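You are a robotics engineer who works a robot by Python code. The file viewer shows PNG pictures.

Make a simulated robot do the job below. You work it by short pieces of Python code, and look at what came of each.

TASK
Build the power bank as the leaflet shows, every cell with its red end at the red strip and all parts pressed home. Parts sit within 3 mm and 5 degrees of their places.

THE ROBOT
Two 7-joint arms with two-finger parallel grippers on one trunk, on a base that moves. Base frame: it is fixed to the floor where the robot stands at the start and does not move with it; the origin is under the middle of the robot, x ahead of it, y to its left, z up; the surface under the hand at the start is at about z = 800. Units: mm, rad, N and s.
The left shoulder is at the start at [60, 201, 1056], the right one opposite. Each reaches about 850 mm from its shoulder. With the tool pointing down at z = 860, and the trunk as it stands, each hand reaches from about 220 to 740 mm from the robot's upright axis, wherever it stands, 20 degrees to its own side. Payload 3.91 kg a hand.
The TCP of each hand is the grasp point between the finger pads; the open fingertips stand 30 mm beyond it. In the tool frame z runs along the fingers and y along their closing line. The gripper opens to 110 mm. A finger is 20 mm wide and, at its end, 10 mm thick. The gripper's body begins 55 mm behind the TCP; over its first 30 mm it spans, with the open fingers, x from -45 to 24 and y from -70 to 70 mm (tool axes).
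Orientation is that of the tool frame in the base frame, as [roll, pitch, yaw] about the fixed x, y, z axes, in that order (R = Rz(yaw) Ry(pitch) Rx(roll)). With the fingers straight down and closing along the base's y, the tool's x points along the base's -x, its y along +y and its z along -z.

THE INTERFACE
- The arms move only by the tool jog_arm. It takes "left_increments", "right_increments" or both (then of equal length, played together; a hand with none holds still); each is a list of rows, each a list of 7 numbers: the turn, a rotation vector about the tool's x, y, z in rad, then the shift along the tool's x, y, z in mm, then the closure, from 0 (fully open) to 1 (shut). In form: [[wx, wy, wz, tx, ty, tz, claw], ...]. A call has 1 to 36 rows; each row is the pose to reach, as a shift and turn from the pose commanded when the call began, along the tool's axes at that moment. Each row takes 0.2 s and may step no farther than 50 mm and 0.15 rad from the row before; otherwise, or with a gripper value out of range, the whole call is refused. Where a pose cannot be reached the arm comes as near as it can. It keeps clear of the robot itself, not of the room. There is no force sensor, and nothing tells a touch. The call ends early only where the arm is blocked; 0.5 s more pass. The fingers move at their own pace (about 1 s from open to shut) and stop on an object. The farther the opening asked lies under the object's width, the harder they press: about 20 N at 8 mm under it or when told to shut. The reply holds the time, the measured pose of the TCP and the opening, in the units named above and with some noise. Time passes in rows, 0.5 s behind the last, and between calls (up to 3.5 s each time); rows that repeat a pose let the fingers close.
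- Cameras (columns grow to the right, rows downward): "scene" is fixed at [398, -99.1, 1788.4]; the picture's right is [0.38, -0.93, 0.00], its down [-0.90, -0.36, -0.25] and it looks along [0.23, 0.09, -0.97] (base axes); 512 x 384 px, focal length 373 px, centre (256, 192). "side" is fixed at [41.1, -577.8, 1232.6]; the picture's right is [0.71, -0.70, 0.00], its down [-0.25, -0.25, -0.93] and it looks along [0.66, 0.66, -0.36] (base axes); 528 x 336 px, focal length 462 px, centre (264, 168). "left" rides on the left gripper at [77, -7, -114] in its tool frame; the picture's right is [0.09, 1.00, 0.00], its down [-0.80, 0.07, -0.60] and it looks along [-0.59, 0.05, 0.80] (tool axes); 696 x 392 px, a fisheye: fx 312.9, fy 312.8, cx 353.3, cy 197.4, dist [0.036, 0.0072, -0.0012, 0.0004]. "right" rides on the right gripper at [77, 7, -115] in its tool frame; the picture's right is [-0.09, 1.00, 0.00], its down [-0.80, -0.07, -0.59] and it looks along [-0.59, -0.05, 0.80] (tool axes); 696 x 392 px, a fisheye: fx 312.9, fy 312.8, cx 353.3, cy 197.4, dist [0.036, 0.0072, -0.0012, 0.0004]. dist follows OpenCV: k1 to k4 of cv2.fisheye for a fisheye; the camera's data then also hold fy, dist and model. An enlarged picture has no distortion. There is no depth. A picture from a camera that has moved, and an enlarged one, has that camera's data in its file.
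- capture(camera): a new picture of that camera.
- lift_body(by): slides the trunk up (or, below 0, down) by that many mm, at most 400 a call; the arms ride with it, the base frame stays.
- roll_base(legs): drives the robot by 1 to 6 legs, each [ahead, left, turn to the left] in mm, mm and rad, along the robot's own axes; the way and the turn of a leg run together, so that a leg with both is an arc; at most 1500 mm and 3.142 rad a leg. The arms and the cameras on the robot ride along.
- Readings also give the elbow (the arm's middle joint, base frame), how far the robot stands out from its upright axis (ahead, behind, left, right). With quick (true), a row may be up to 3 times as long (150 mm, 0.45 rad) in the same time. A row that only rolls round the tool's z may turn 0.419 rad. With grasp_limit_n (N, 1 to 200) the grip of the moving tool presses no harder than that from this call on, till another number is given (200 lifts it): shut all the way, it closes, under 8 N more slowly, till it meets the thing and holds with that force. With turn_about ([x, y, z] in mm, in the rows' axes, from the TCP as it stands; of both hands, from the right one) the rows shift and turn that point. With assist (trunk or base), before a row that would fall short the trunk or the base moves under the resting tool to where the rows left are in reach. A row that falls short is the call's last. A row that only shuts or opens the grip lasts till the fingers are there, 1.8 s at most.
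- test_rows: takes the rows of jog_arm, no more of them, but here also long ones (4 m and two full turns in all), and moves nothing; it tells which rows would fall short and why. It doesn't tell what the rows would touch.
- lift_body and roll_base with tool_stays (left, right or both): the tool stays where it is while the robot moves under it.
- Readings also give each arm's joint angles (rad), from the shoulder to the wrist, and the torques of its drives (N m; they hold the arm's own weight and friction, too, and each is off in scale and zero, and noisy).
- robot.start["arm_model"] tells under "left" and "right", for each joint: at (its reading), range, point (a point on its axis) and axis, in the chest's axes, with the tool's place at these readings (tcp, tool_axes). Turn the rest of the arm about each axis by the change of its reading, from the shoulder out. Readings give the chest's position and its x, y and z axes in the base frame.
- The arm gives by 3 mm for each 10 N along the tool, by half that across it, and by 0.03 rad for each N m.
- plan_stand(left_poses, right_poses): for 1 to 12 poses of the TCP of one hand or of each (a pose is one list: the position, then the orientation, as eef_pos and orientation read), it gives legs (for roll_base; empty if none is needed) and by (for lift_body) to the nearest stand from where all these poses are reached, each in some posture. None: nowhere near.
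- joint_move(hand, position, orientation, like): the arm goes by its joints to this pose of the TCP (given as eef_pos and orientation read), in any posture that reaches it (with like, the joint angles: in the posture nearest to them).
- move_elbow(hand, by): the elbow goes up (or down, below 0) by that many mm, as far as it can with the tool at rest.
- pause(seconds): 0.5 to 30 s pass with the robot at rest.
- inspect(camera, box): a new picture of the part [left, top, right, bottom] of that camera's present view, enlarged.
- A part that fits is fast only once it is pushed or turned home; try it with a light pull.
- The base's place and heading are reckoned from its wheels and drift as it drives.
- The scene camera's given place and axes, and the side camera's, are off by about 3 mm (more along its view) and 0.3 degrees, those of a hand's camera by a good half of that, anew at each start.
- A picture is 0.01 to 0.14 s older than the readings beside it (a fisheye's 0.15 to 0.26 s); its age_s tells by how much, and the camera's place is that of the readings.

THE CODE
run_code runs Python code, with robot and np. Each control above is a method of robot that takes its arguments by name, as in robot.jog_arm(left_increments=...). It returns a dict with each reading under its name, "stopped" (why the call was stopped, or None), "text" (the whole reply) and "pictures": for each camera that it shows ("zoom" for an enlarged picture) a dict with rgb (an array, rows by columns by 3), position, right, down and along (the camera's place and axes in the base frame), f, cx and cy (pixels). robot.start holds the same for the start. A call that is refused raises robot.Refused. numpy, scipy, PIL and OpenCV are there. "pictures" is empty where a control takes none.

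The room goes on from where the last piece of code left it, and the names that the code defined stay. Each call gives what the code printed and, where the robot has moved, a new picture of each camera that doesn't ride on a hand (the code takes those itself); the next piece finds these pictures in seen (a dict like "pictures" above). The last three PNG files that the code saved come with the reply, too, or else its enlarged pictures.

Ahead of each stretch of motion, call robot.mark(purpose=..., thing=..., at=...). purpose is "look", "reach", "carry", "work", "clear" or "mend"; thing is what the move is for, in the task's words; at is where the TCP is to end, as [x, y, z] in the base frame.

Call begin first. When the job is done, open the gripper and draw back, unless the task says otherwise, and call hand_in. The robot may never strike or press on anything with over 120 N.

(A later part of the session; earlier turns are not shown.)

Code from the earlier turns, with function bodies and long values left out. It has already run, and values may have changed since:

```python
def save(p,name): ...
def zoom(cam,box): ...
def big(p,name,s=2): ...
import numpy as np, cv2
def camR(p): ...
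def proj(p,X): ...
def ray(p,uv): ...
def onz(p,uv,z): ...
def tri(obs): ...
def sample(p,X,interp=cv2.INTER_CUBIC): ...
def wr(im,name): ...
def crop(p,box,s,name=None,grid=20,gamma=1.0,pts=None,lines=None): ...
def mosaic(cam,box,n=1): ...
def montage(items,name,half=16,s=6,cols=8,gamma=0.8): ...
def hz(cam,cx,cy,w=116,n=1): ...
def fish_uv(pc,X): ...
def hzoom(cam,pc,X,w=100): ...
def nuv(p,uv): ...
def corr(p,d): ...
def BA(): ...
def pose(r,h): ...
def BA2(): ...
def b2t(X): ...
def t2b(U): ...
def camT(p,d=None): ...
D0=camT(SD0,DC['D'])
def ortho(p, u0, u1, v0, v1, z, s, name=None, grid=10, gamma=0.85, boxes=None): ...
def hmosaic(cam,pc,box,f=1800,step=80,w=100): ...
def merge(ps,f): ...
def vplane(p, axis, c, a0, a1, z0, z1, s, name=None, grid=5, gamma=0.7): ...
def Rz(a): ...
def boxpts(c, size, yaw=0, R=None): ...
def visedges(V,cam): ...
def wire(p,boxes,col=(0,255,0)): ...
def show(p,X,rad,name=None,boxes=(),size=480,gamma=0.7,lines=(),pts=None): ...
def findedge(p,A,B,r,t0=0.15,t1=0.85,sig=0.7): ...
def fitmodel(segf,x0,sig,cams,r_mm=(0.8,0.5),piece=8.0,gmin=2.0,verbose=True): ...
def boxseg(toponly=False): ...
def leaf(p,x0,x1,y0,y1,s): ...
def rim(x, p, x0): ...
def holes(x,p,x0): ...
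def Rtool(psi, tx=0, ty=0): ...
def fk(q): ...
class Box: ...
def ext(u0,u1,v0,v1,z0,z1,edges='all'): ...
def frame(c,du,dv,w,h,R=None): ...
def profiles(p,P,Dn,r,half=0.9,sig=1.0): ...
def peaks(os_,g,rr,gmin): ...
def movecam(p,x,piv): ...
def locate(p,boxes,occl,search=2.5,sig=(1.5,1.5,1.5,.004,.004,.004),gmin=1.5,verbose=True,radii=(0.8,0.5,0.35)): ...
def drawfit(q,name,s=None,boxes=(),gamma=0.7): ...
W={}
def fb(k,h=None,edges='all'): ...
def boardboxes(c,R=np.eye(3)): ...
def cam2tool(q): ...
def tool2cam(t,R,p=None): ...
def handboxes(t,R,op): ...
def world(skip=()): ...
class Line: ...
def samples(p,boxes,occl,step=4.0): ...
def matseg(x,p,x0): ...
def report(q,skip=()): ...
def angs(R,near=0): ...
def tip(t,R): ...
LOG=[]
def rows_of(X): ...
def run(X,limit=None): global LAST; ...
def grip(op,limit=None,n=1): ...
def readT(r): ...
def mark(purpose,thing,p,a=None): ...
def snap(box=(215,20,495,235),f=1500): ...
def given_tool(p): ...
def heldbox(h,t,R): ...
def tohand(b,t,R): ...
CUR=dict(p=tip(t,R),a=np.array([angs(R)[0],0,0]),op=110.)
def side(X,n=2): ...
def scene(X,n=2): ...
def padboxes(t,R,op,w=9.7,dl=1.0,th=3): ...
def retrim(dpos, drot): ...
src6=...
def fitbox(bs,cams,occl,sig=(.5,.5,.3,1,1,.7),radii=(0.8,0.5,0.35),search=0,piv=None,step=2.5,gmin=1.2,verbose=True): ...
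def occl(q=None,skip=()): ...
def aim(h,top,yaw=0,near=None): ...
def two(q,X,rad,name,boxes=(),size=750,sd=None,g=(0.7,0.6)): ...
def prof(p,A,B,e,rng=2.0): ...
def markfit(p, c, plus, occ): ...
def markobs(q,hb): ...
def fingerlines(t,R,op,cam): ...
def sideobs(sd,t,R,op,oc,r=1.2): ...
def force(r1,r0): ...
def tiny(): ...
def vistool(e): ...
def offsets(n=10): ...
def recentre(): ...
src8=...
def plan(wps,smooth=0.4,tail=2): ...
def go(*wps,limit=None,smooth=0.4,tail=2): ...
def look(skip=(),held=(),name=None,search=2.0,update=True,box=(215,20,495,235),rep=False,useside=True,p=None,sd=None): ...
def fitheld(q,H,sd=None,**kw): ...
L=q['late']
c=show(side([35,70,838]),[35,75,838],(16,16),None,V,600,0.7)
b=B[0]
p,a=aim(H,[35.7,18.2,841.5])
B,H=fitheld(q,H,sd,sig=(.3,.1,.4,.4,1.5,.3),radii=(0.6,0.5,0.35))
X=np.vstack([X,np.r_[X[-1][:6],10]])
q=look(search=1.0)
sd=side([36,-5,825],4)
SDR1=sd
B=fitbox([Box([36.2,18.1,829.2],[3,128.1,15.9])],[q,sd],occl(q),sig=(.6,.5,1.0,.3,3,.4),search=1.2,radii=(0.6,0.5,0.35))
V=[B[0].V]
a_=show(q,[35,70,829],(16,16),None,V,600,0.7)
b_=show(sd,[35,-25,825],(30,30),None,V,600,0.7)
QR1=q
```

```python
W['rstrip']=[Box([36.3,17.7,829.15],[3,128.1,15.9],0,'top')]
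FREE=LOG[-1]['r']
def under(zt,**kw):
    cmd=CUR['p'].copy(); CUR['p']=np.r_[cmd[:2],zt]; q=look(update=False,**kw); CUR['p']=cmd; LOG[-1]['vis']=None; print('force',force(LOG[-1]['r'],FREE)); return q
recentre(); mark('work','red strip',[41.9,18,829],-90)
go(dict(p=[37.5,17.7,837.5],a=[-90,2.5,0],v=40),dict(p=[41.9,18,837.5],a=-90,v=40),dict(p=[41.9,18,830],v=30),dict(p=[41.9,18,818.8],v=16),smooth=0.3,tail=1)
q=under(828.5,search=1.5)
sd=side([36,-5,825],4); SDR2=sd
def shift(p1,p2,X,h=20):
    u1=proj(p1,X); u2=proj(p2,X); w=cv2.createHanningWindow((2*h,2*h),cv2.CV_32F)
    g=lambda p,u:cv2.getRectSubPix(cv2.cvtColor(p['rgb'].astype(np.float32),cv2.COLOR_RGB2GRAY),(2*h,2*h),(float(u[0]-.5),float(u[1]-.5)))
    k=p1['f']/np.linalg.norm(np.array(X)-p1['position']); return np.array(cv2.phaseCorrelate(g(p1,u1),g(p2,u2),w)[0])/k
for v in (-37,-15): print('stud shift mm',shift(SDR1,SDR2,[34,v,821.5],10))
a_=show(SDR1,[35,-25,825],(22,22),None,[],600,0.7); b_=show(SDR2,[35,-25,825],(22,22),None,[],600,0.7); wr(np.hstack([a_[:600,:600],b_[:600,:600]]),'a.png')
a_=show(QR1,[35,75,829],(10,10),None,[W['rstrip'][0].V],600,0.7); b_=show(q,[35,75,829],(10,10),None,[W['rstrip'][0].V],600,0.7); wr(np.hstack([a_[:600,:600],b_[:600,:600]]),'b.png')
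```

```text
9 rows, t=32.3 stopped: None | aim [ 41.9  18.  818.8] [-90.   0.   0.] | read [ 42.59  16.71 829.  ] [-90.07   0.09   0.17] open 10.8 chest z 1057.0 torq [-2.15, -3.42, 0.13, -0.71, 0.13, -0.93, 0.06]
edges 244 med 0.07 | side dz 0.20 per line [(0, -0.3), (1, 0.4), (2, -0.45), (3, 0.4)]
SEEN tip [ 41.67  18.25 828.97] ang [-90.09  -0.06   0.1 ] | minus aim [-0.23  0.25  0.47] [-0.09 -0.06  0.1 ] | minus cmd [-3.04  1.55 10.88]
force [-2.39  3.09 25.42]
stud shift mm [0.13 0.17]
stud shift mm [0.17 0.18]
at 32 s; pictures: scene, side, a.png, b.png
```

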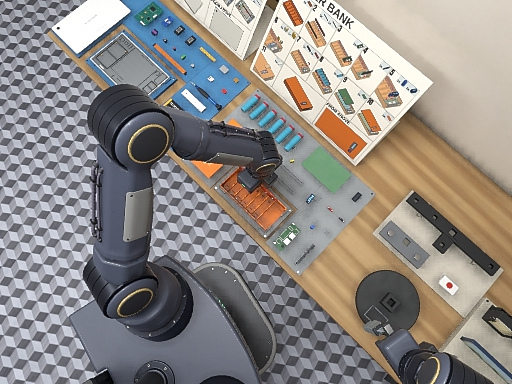

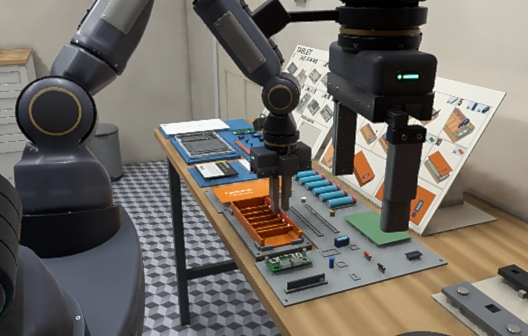

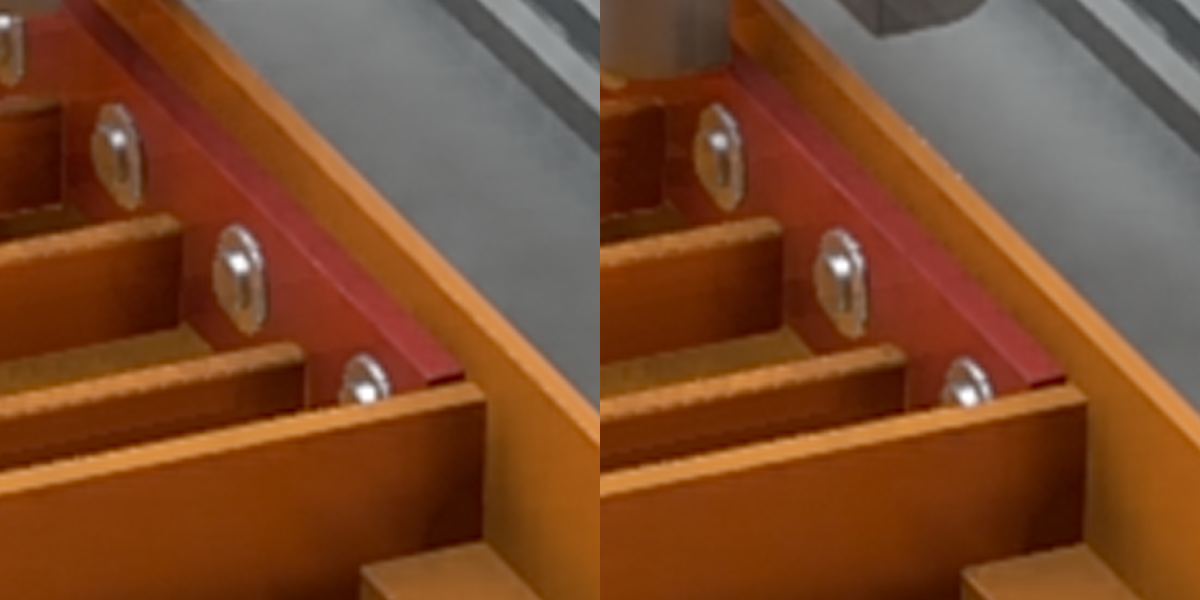

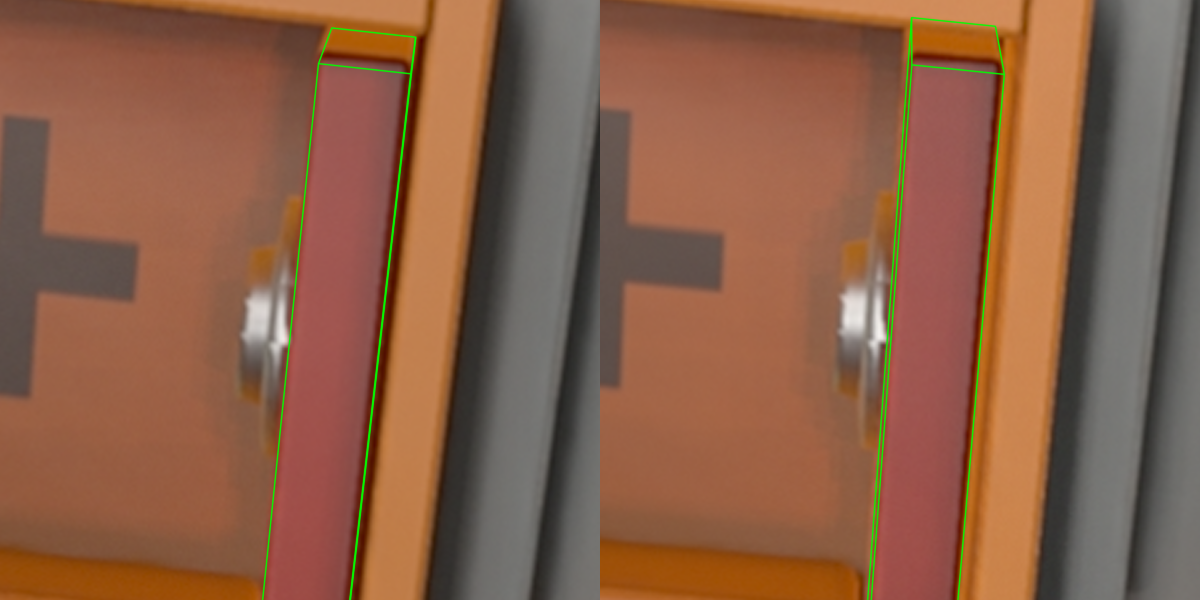

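```python
W['rstrip']=[Box([36.3,17.9,829.15],[3,128.1,15.9],0,'top')]
mark('reach','board',[-9.97,-144,826],0)
go(dict(p=[41.9,18,845],v=70),dict(p=[38,5,856],a=-85),dict(p=[-8,-140,848],a=-2,op=24),dict(p=[-9.97,-144,838],a=0,v=70),dict(p=[-9.97,-144,826],v=40))
q=look(search=2.5,name='a.png',rep=True)
t,R=q['tool']; L=fingerlines(t,R,24,q['sd']['position'])
show(q['sd'],CUR['p']+[0,0,-3],(36,24),'b.png',[b.V for b in padboxes(t,R,24,dl=0.9,th=3.2)],1000,0.5,lines=[(l.A,l.B) for l in L]);
```

```text
20 rows, t=37.1 stopped: None | aim [  -9.97 -144.    826.  ] [0. 0. 0.] | read [  -8.32 -146.32  824.  ] [-0.17 -0.55  0.11] open 23.7 chest z 1057.4 torq [-3.62, -13.14, -0.18, -3.93, -0.03, -0.04, -0.06]
edges 313 med 0.10 | side dz -1.55 per line [(0, -0.6), (1, -1.8), (2, -1.1), (3, -1.4)]
SEEN tip [ -10.27 -144.6   823.21] ang [-0.02 -0.53 -0.41] | minus aim [-0.3  -0.6  -2.79] [-0.02 -0.53 -0.41] | minus cmd [-3.03  0.7  -1.55]
mat(43) [-0.05  0.05]; case(47) [ 0.17 -0.24]; board(144) [-0.06  0.07]; plate(34) [ 0.03 -0.02]; stands(45) [ 0.17 -0.03]
at 37 s; pictures: scene, side, a.png, b.png
```

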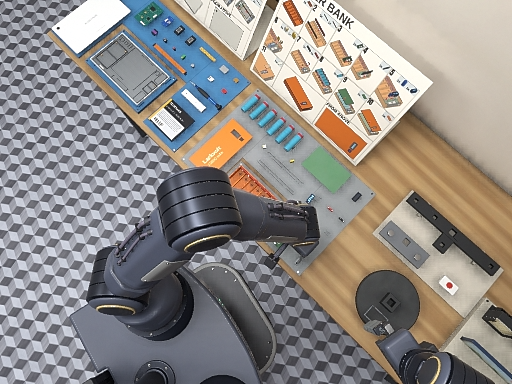

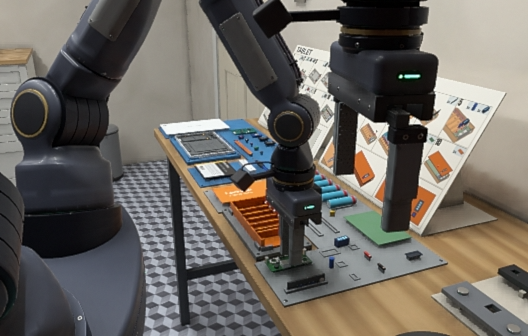

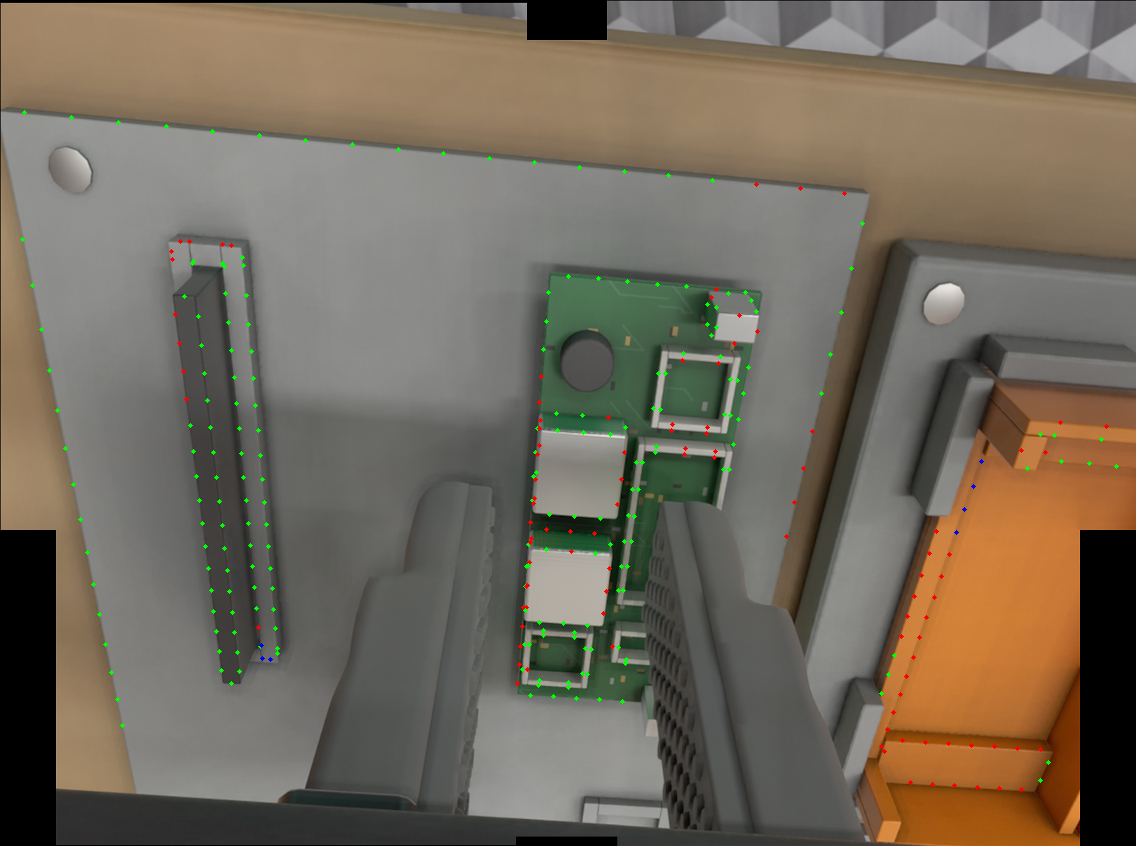

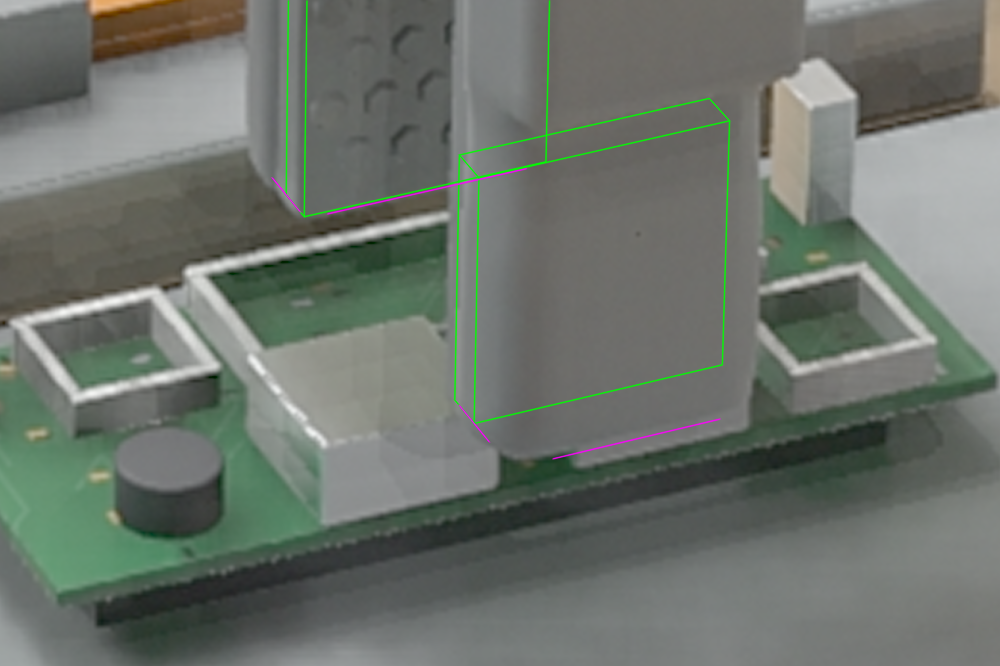

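```python
s=src8.replace("dz=float(np.clip(dz,-1.8,0.5)); dz=dz if dz<-0.3 else dz*0.5","dz=0")
src8=s; open('geo.py','a').write(src8); exec(src8)
CUR['p']=tip(*q['tool']); LOG[-1]['vis']=(q['position'],camR(q))
mark('reach','board',[-9.97,-144,815.6],0)
go(dict(p=[-9.97,-144,815.6],op=20,v=25),smooth=0.3)
q=look(search=1.2,rep=True)
t,R=q['tool']; show(q['sd'],CUR['p']+[0,0,0],(36,24),'a.png',[b.V for b in padboxes(t,R,20,dl=0.9,th=3.2)],900,0.5);
sdc=side([0,-60,825],3)
for X in ([35.5,-84,833],[-35.5,-84,833],[30,-48,828]): print('case shift in side view, mm',shift(D0,sdc,X,14))
```

```text
6 rows, t=38.9 stopped: None | aim [  -9.97 -144.    815.6 ] [-0.02 -0.53 -0.41] | read [  -7.64 -144.59  817.5 ] [-0.17 -0.44  0.06] open 19.7 chest z 1057.4 torq [-4.15, -12.73, 0.14, -3.9, 0.04, 0.04, 0.01]
edges 293 med 0.09 | side dz -1.40 per line [(0, -0.05), (1, -1.4), (2, -0.4), (3, 0.45)]
SEEN tip [  -9.94 -142.73  815.97] ang [-0.11 -0.74 -0.54] | minus aim [0.03 1.27 0.37] [-0.09 -0.21 -0.13] | minus cmd [-2.96  2.03  0.37]
mat(34) [-0.06  0.21]; case(36) [ 0.25 -0.12]; board(144) [0.03 0.03]; plate(34) [-0.11 -0.06]; stands(45) [0.07 0.01]
case shift in side view, mm [-0.93  4.27]
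case shift in side view, mm [0.27 0.11]
case shift in side view, mm [ 0.04 -0.63]
at 39 s; pictures: scene, side, a.png
```

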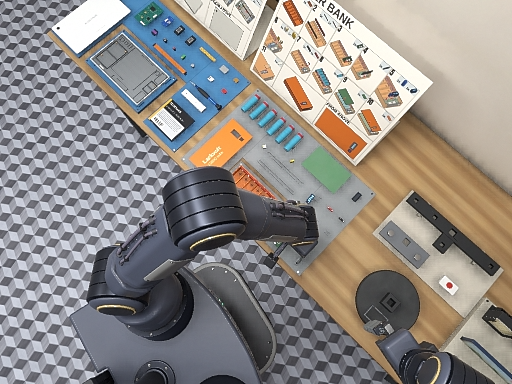

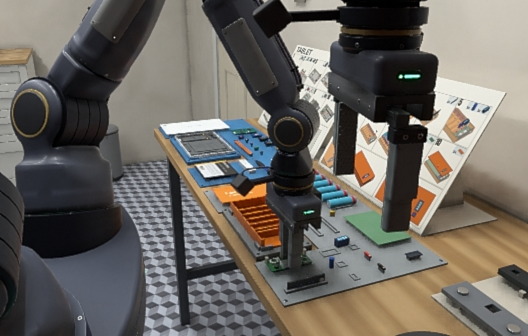

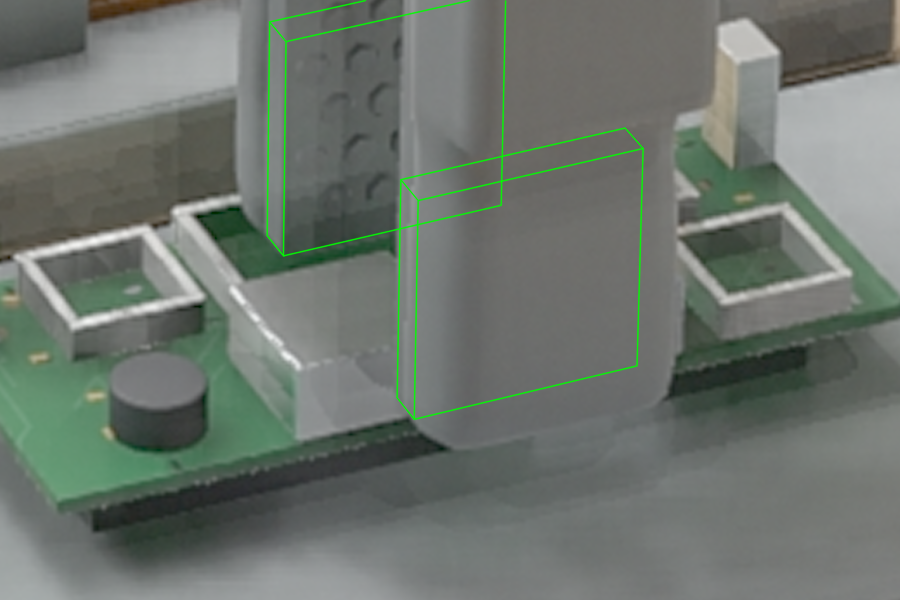

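```python
X=plan([dict(p=[-9.97,-143.9,815.6],t=0.2)],smooth=0.2,tail=0); X=np.vstack([X,np.r_[X[-1][:6],0]])
run(X,limit=10)
BB=W.pop('board'); W['_b']=[Box(b.c,b.size,R=b.R,edges=None) for b in BB]
q=look(search=1.5)
del W['_b']
B=fitbox(BB,[q],occl(q),sig=(.8,1.2,.1,.3,.3,.7),search=1.5,radii=(0.6,0.45,0.35))
HB_=[tohand(b,*q['tool']) for b in B]; print(HB_[0].c)
two(q,[-15,-135,812],(42,42),'a.png',B,size=700,sd=q['sd'])
```

```text
3 rows, t=40.4 stopped: None | aim [  -9.97 -143.9   815.6 ] [-0.11 -0.74 -0.54] | read [  -7.95 -145.91  816.2 ] [-0.17 -0.44  0.06] open 13.1 chest z 1057.4 torq [-4.58, -12.03, 0.09, -3.39, 0.05, -0.04, 0.06]
edges 148 med 0.07 | side dz 0.30 per line [(2, -0.45), (3, 0.3)]
SEEN tip [  -9.26 -144.11  815.37] ang [-0.07 -0.55 -1.  ] | minus aim [ 0.71 -0.21 -0.23] [ 0.04  0.19 -0.46] | minus cmd [-2.25  1.83  0.13]
fit n [165] med 0.05 moved [ 0.9   0.12 -0.48 -0.7  -1.09 -0.1 ] -> top [  -9.07 -135.18  810.94] rpy [-0.7  -1.09 -0.09]
[-0.11  8.88 34.52]
at 40 s; pictures: scene, side, a.png
```

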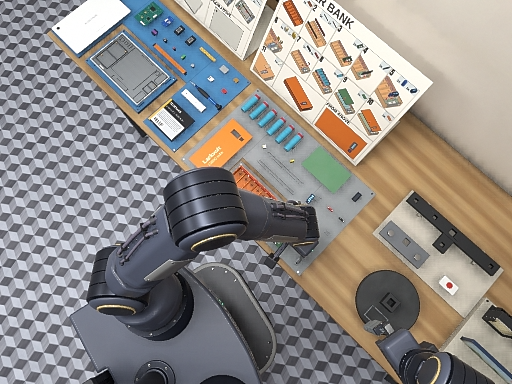

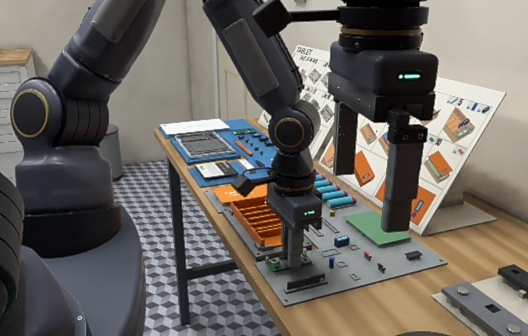

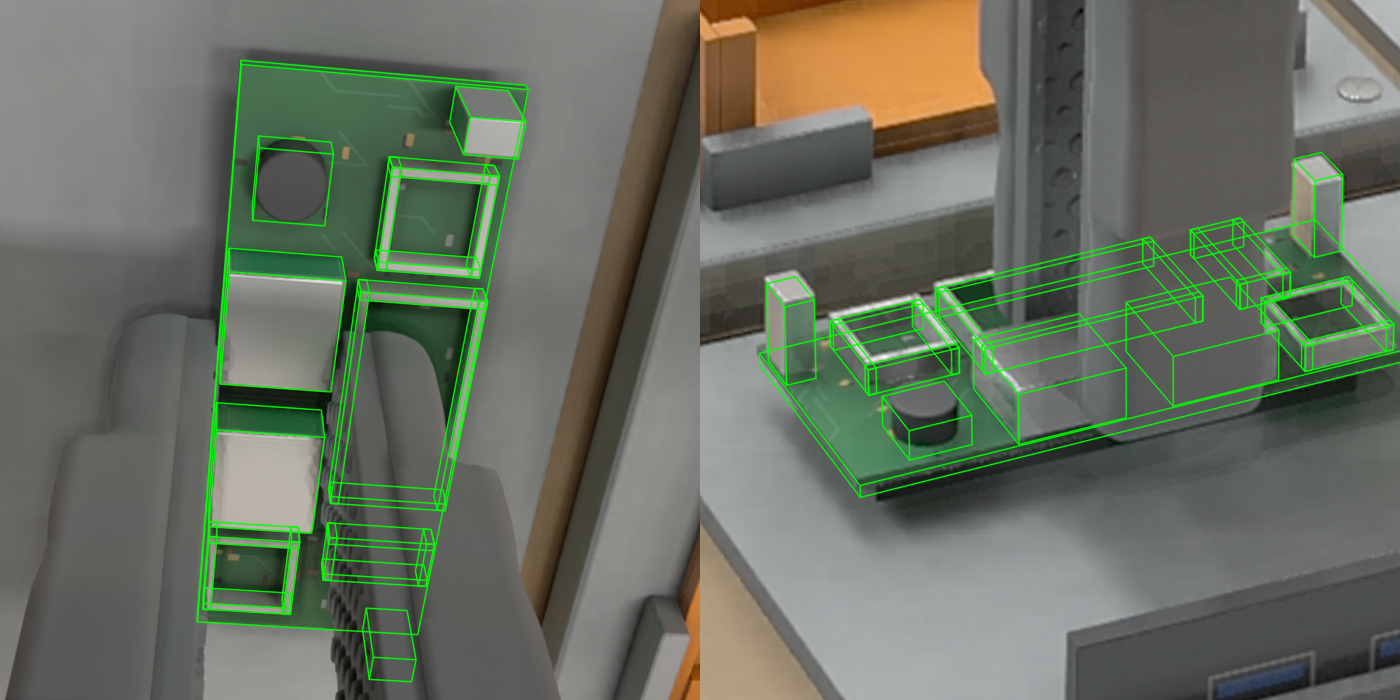

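```python
s=src6.replace("s=least_squares(f,x/sig,loss='cauchy',f_scale=1.5); x=s.x*sig","rob=lambda r:np.r_[np.sign(r[:-6])*np.sqrt(2.25*np.log1p(r[:-6]**2/2.25)),r[-6:]]; s=least_squares(lambda y:rob(f(y)),x/sig+1e-6); x=s.x*sig")
s=s[:s.index('def occl(')]; open('geo.py','a').write(s); exec(s)
recentre(); print(CUR)
p,a=aim(HB_[0],[0,-65.6,838]); a=np.array([a[0],-0.1,0.]); print(p,a)
mark('carry','board',p,a)
go(dict(dz=22,v=70),dict(p=[-7,-128,852],a=a),dict(p=[p[0],p[1]-2,854]),dict(p=p,v=40))
q=look(held=HB_[:3],search=2.5,name='b.png',rep=True)
B,Hn=fitheld(q,HB_,sig=(.6,.6,.6,1,1,.5),radii=(0.8,0.5,0.35))
two(q,[0,-65,832],(48,48),'a.png',B[:5]+W['case'],size=750,sd=q['sd'])
```

```text
{'p': array([  -9.72, -144.3 ,  815.79]), 'a': array([-0.01, -0.13, -0.35]), 'op': np.float64(0.0), 'opm': 13.1}
[ -0.09 -74.58 842.32] [ 0.02 -0.1   0.  ]
9 rows, t=42.3 stopped: None | aim [ -0.09 -74.58 842.32] [ 0.02 -0.1   0.  ] | read [  1.66 -74.96 842.9 ] [0.23 0.03 0.34] open 13.0 chest z 1057.4 torq [-4.09, -11.62, 0.5, -4.0, 0.08, 0.04, 0.0]
edges 122 med 0.05 | side dz -1.40 per line [(2, -0.2), (3, -1.4)]
SEEN tip [ -1.14 -73.72 843.21] ang [0.17 0.58 0.21] | minus aim [-1.05  0.86  0.89] [0.14 0.68 0.21] | minus cmd [-3.89  2.52  1.46]
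mat(13) [-0.    0.04]; case(57) [ 0.01 -0.05]; marks(29) [-0.03  0.01]; bstrip(8) [ 0.06 -0.  ]; rstrip(15) [-0.13 -0.  ]
fit n [162, 146] med 0.08 moved [ 0.22 -0.   -0.41  0.17  0.03  0.  ] -> top [ -0.86 -64.88 838.2 ] rpy [-1.65  0.14  0.15]
at 42 s; pictures: scene, side, b.png, a.png
```

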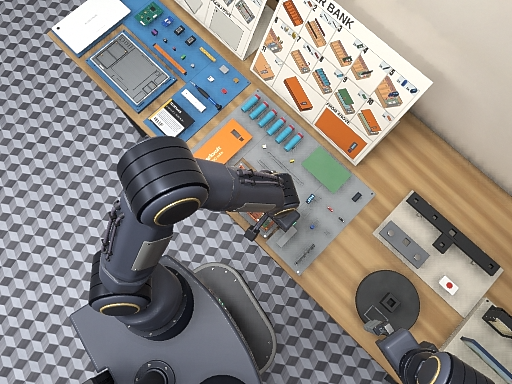

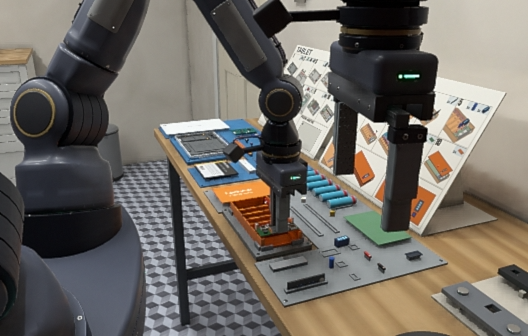

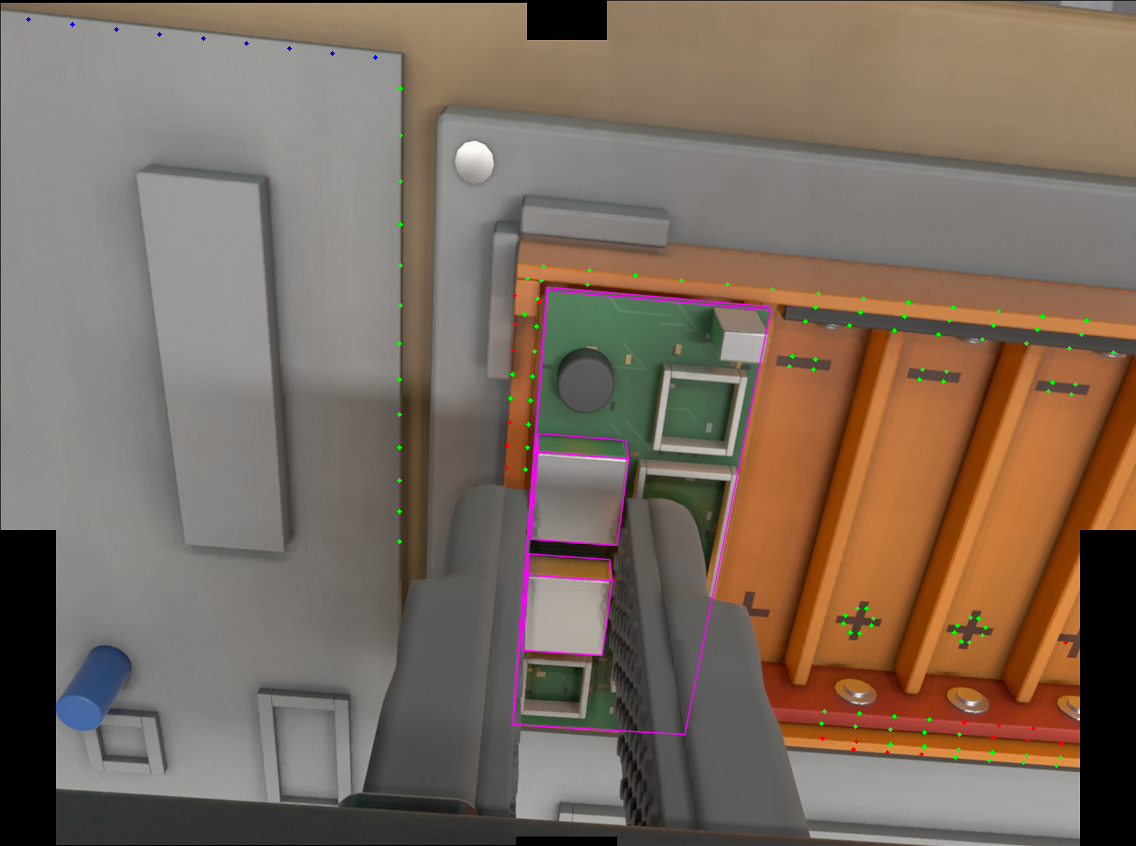

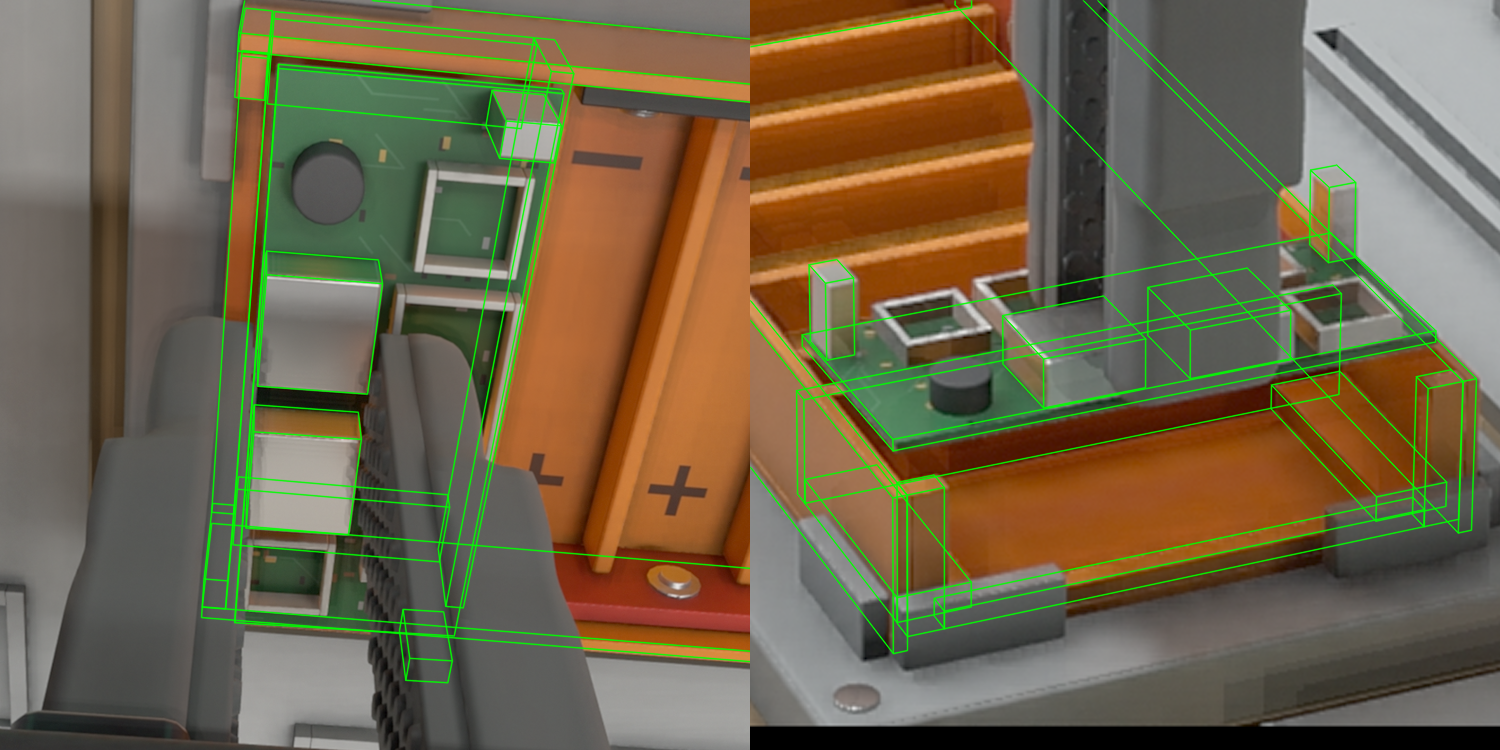

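```python
HB_=Hn
sdA=side([0,-55,825],3); sdB=side([0,55,825],3)
Bc=fitbox(W['case'][:7],[sdA,sdB],occl(q,['case'])+[(b,.3) for b in B],sig=(.6,.6,.02,.02,.02,.3),piv=[0,0,833],radii=(0.6,0.45))
Bc=fitbox(W['case'][:7],[D0],[],sig=(.6,.6,.02,.02,.02,.3),piv=[0,0,833],radii=(0.6,0.45))
p,a=aim(HB_[0],[0,-65.55,835.7]); a[2]=CUR['a'][2]; print(p,a)
go(dict(p=[p[0],p[1],CUR['p'][2]],a=a,t=0.3),dict(p=p,v=12),smooth=0.2)
q=look(held=HB_[:3],search=1.5)
B,Hn=fitheld(q,HB_,sig=(.3,.3,.3,.5,.5,.3),radii=(0.6,0.45,0.35))
print('board corners',B[0].V[4:])
two(q,[0,-65,832],(48,48),'a.png',B[:1],size=650,sd=q['sd'])
```

```text
fit n [107, 135] med 0.04 moved [ 0.42 -0.41 -0.   -0.03  0.   -0.01] -> top [ 39.52  -0.37 833.34] rpy [-0.03  0.   -0.01]
fit n [328] med 0.04 moved [ 0.01 -0.03 -0.   -0.    0.01  0.01] -> top [ 39.11   0.03 833.34] rpy [-0.    0.01  0.01]
[ -0.32 -74.52 840.45] [ 0.02 -1.08  0.21]
6 rows, t=43.6 stopped: None | aim [ -0.32 -74.52 840.45] [ 0.02 -1.08  0.21] | read [  2.72 -76.26 840.72] [-0.23 -1.81  0.34] open 13.0 chest z 1057.4 torq [-3.79, -11.52, 0.13, -3.75, 0.03, 0.04, 0.03]
edges 139 med 0.08 | side dz -1.20 per line [(2, 0.0), (3, -1.2)]
SEEN tip [  0.22 -74.61 840.08] ang [-0.09 -1.42 -0.27] | minus aim [ 0.53 -0.09 -0.37] [-0.11 -0.35 -0.49] | minus cmd [-3.35  2.4   1.09]
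fit n [162, 160] med 0.09 moved [-0.17 -0.08  0.32 -0.47  0.24  0.02] -> top [  0.41 -65.69 835.7 ] rpy [-0.12 -0.1  -0.09]
board corners [[-36.96 -81.13 834.07]
 [ 37.74 -81.25 834.21]
 [ 37.79 -50.25 834.14]
 [-36.91 -50.13 834.  ]]
at 44 s; pictures: scene, side, a.png
```

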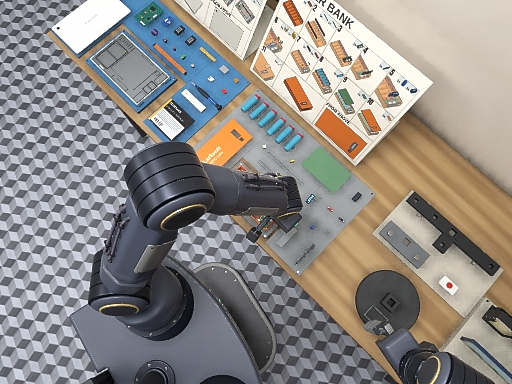

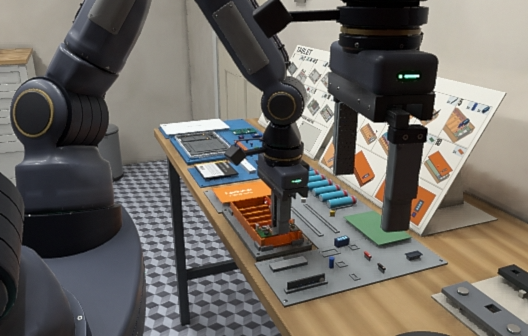

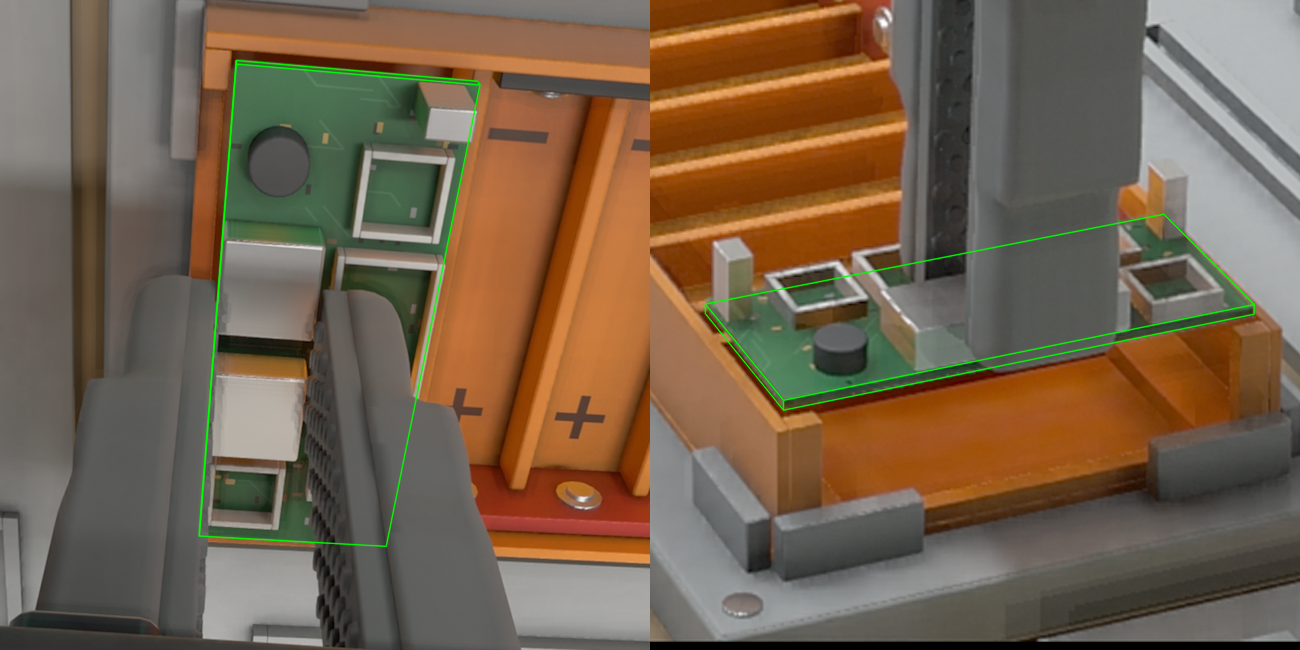

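```python
INCASE=['case','ribs','marks','bstrip','rstrip']; CO=np.zeros(3); CY=[0.]
def movegroup(keys,d,yaw=0,piv=None):
    R=Rz(yaw); piv=np.zeros(3) if piv is None else piv
    for k in keys:
        for b in W[k]:
            if isinstance(b,Line): b.A=piv+R@(b.A-piv)+d; b.B=piv+R@(b.B-piv)+d
            else: b.c=piv+R@(b.c-piv)+d; b.R=R@b.R
def recase(q=None,extra=()):
    sds=[side([0,-55,825],2),side([0,55,825],2)]; oc=occl(q,['case'])+[(b,.3) for b in extra]
    if q is None:
        R=Rtool(*CUR['a']); oc+=[(b,2) for b in handboxes(CUR['p']-30*R[:,2],R,CUR['opm'])]
    piv=CO+[0,0,833]; B=fitbox(W['case'][:7],sds,oc,sig=(.6,.6,.02,.02,.02,.3),piv=piv,radii=(0.6,0.45),verbose=False)
    Rr=B[0].R@W['case'][0].R.T; yaw=np.degrees(np.arctan2(Rr[1,0],Rr[0,0])); d=B[0].c-(piv+Rr@(W['case'][0].c-piv)); d[2]=0
    movegroup([k for k in INCASE if k in W],d,yaw,CO.copy()); CO[:]+=d; CY[0]+=yaw; print('case at',CO[:2],'yaw %.2f'%CY[0],'moved',d[:2])
def C(u,v,z): return Rz(CY[0])@np.array([u,v,z],float)+CO
recase(q,B)
q=look(held=HB_[:3],search=1.0,p=q,rep=True)
B,Hn=fitheld(q,HB_,sig=(.3,.3,.3,.5,.5,.3),radii=(0.6,0.45,0.35))
print('board corners in case',(B[0].V[4:]-CO)@Rz(CY[0]))
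```

```text
case at [ 0.41 -0.41] yaw -0.02 moved [ 0.41 -0.41]
edges 136 med 0.04 | side dz -0.35 per line [(2, -0.5), (3, -0.35)]
SEEN tip [  0.59 -75.1  839.71] ang [-0.18 -1.8   0.01] | minus aim [ 0.37 -0.49 -0.37] [-0.09 -0.38  0.28] | minus cmd [-2.98  1.91  0.72]
mat(20) [0.   0.01]; case(70) [ 0.   -0.01]; marks(25) [0.02 0.  ]; bstrip(7) [ 0.06 -0.  ]; rstrip(14) [-0.17  0.  ]
fit n [163, 141] med 0.06 moved [-0.44 -0.13  0.79 -0.26  0.35  0.12] -> top [  0.51 -66.2  835.85] rpy [ 0.47  0.29 -0.08]
board corners in case [[-37.26 -81.24 834.31]
 [ 37.44 -81.32 833.94]
 [ 37.47 -50.32 834.19]
 [-37.22 -50.24 834.57]]
at 44 s; pictures: a.png
```

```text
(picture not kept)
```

```python
HB_=Hn
mark('carry','board',CUR['p']+[0,0,-17.5])
go(dict(p=CUR['p']+[-0.05,0.15,-3],v=15),dict(dz=-14.4,v=22),smooth=0.3)
FREE=LOG[-2]['r']; print('force',force(LOG[-1]['r'],FREE))
q=look(held=HB_[:3],search=1.2,update=False)
B,Hn=fitheld(q,HB_,sig=(.3,.3,.4,.6,.5,.3),radii=(0.6,0.45,0.35))
print('board corners in case',(B[0].V[4:]-CO)@Rz(CY[0]))
two(q,[0,-65,822],(48,48),'a.png',B[:1],size=650,sd=q['sd']); SDB1=q['sd']
```

```text
8 rows, t=45.3 stopped: None | aim [  0.54 -74.95 822.31] [-0.18 -1.8   0.01] | read [  2.31 -76.35 822.91] [-0.17 -1.75  0.34] open 13.1 chest z 1057.4 torq [-4.13, -11.77, 0.62, -3.71, 0.17, -0.13, -0.01]
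force [ 0.23  1.04 -0.79]
edges 111 med 0.02 | side dz 0.00 per line [(2, -0.55), (3, -1.8)]
SEEN tip [  0.46 -75.44 822.49] ang [-0.16 -1.84  0.07] | minus aim [-0.08 -0.49  0.19] [ 0.02 -0.03  0.06] | minus cmd [-2.99  1.43  0.91]
fit n [139, 124] med 0.06 moved [-0.1  -0.04  0.12 -0.28 -0.08  0.05] -> top [  0.27 -66.57 818.77] rpy [ 0.22  0.27 -0.01]
board corners in case [[-37.48 -81.66 817.29]
 [ 37.22 -81.66 816.93]
 [ 37.22 -50.66 817.05]
 [-37.48 -50.66 817.41]]
at 45 s; pictures: scene, side, a.png
```

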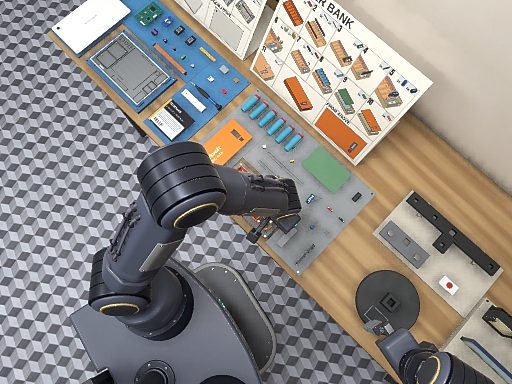

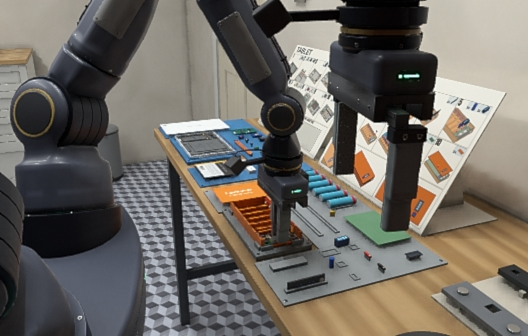

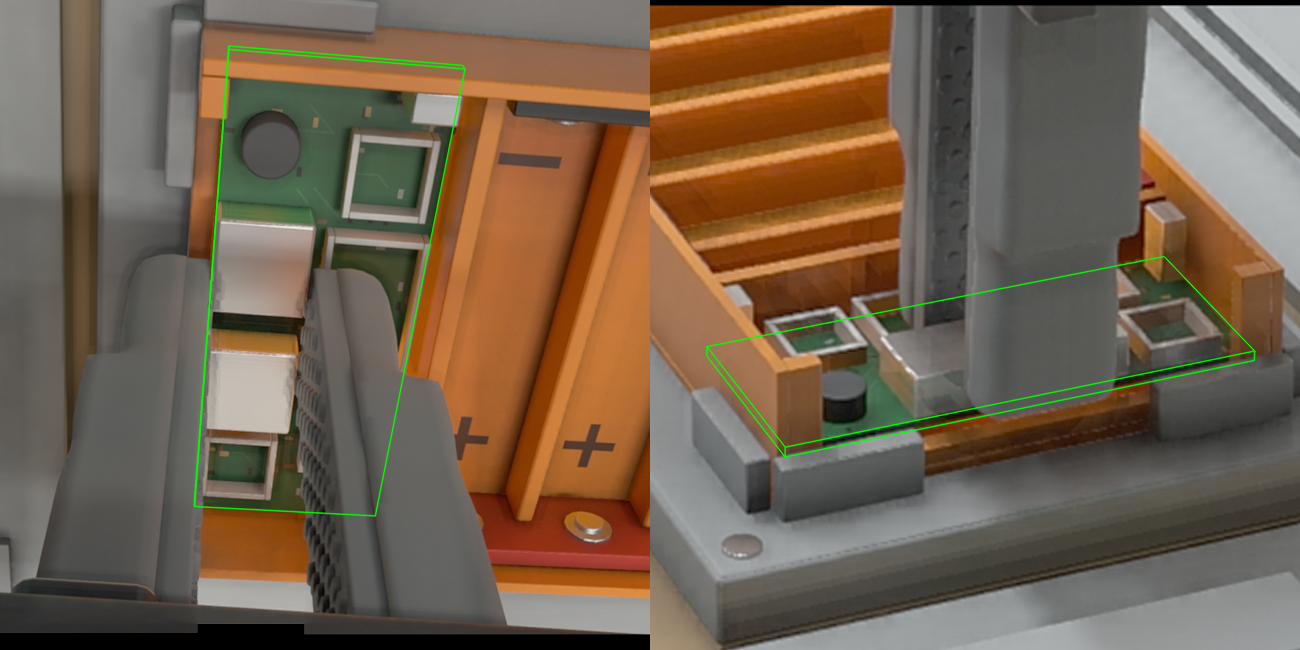

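```python
HB_=Hn; FREE=LOG[-1]['r']
mark('work','board',CUR['p']+[0,0.6,-0.6])
go(dict(p=CUR['p']+[0.1,0.7,0],t=0.2),smooth=0.2,tail=1)
q=look(held=HB_[:3],search=1.0,update=False)
B,Hn=fitheld(q,HB_,sig=(.3,.3,.4,.6,.5,.3),radii=(0.6,0.45,0.35)); v=((B[0].c-CO)@Rz(CY[0])); print('board in case',v)
if abs(v[1]+65.6)<0.35:
    go(dict(dz=-9.5,v=14),smooth=0.3,tail=1)
    q=under(821.7,held=HB_[:3],search=1.5)
    B=fitbox(B,[q,q['sd']],occl(q),sig=(.4,.4,.6,.6,.5,.3),radii=(0.7,0.5,0.35)); print('board in case',(B[0].c-CO)@Rz(CY[0]))
    two(q,[0,-65,822],(48,48),'a.png',B[:1],size=650,sd=q['sd'])
```

```text
3 rows, t=46.0 stopped: None | aim [  0.64 -74.25 822.31] [-0.18 -1.8   0.01] | read [  2.37 -76.22 823.01] [-0.29 -1.75  0.34] open 13.0 chest z 1057.3 torq [-3.45, -12.63, 0.43, -3.86, 0.12, 0.13, -0.04]
edges 115 med 0.03 | side dz 0.00 per line [(2, -0.3), (3, -1.8)]
SEEN tip [  0.59 -74.9  822.18] ang [-0.2  -1.66  0.  ] | minus aim [-0.05 -0.65 -0.13] [-0.02  0.14 -0.  ] | minus cmd [-2.96  1.27  0.59]
fit n [137, 126] med 0.05 moved [-0.07 -0.11  0.16 -0.37 -0.07  0.07] -> top [  0.34 -66.15 818.58] rpy [-0.32  0.13  0.01]
board in case [ -0.05 -65.74 818.58]
6 rows, t=47.3 stopped: None | aim [  0.64 -74.25 812.81] [-0.18 -1.8   0.01] | read [  2.9  -75.56 822.42] [-0.23 -1.98  0.34] open 13.1 chest z 1056.3 torq [-2.02, -4.53, -0.22, -1.93, 0.16, -0.8, 0.04]
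edges 115 med 0.04 | side dz 0.15 per line [(2, -0.55), (3, 0.2)]
SEEN tip [  0.68 -74.85 821.57] ang [-0.17 -2.02 -0.09] | minus aim [ 0.04 -0.59 -0.13] [ 0.02 -0.22 -0.1 ] | minus cmd [-2.83  1.33  9.48]
force [-3.5   0.44 25.1 ]
fit n [139, 121] med 0.05 moved [ 0.14  0.09 -0.34 -0.14 -0.05  0.02] -> top [  0.47 -66.06 818.24] rpy [-0.46  0.09  0.03]
board in case [  0.08 -65.65 818.24]
at 47 s; pictures: scene, side, a.png
```

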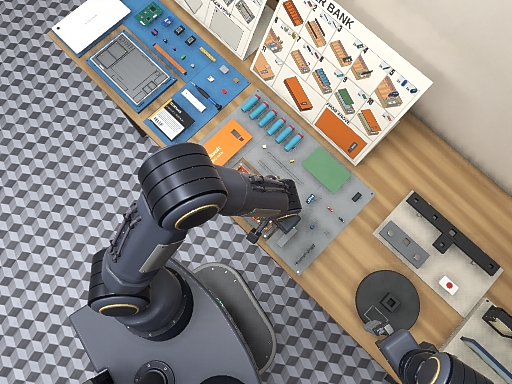

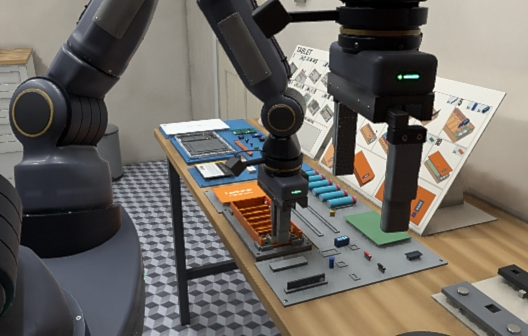

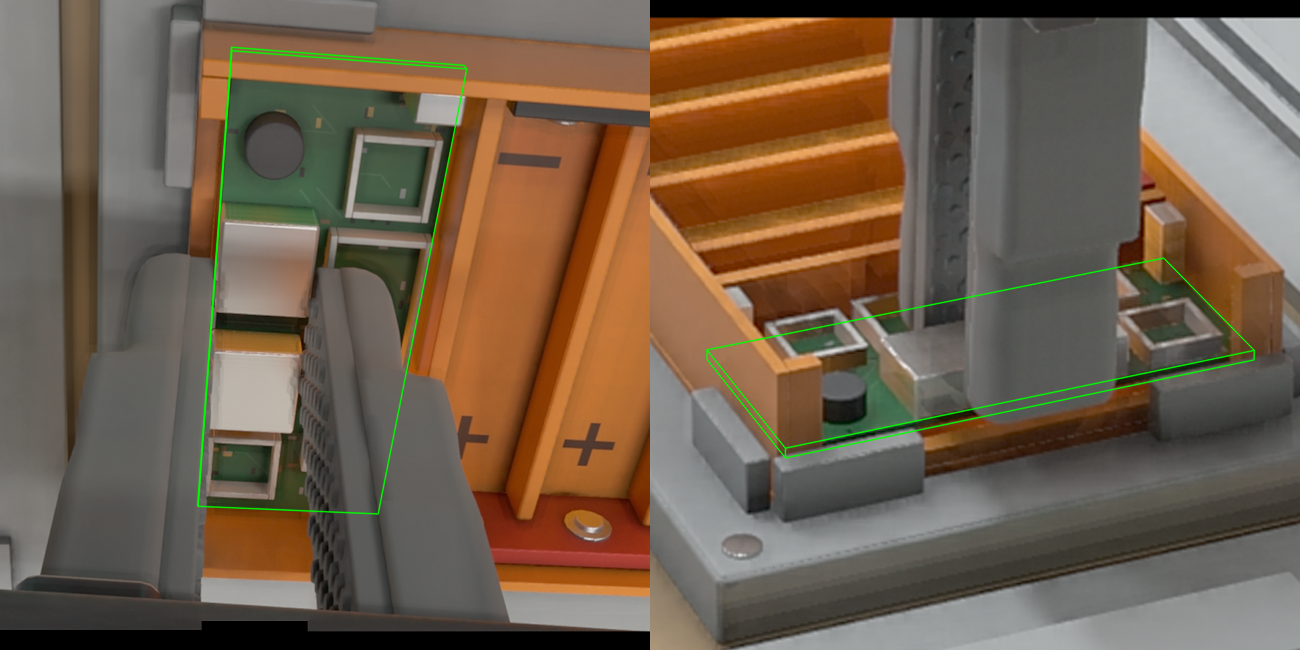

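```python
BOARD=B; sd0=side([0,-65,825],3)
go(dict(dz=9.5+1.3,v=30),smooth=0.3)
print('force',force(LOG[-1]['r'],FREE))
sd1=side([0,-65,825],3)
for nm,X in (('case post near',[-35.3,-84,833]),('case post far',[36,-84,833]),('button socket',[-23,-58.5,822]),('lamp socket',[27,-75,822]),('clamp',[-19,-89,819])): print(nm,shift(sd0,sd1,X,12))
a_=show(sd0,[0,-65,822],(48,32),None,[],750,0.6); b_=show(sd1,[0,-65,822],(48,32),None,[],750,0.6); wr(np.hstack([a_,b_]),'a.png')
```

```text
6 rows, t=48.6 stopped: None | aim [  0.64 -74.25 823.61] [-0.18 -1.8   0.01] | read [  1.23 -75.39 823.71] [-0.06 -1.75  0.4 ] open 13.1 chest z 1056.3 torq [-4.32, -12.05, 0.01, -4.01, -0.04, -0.06, 0.01]
force [-0.29 -0.94 -1.11]
case post near [-0.07 -1.4 ]
case post far [-0.2  -1.63]
button socket [-1.96 -2.49]
lamp socket [-0.08 -2.25]
clamp [-0.07  0.18]
at 49 s; pictures: scene, side, a.png
```

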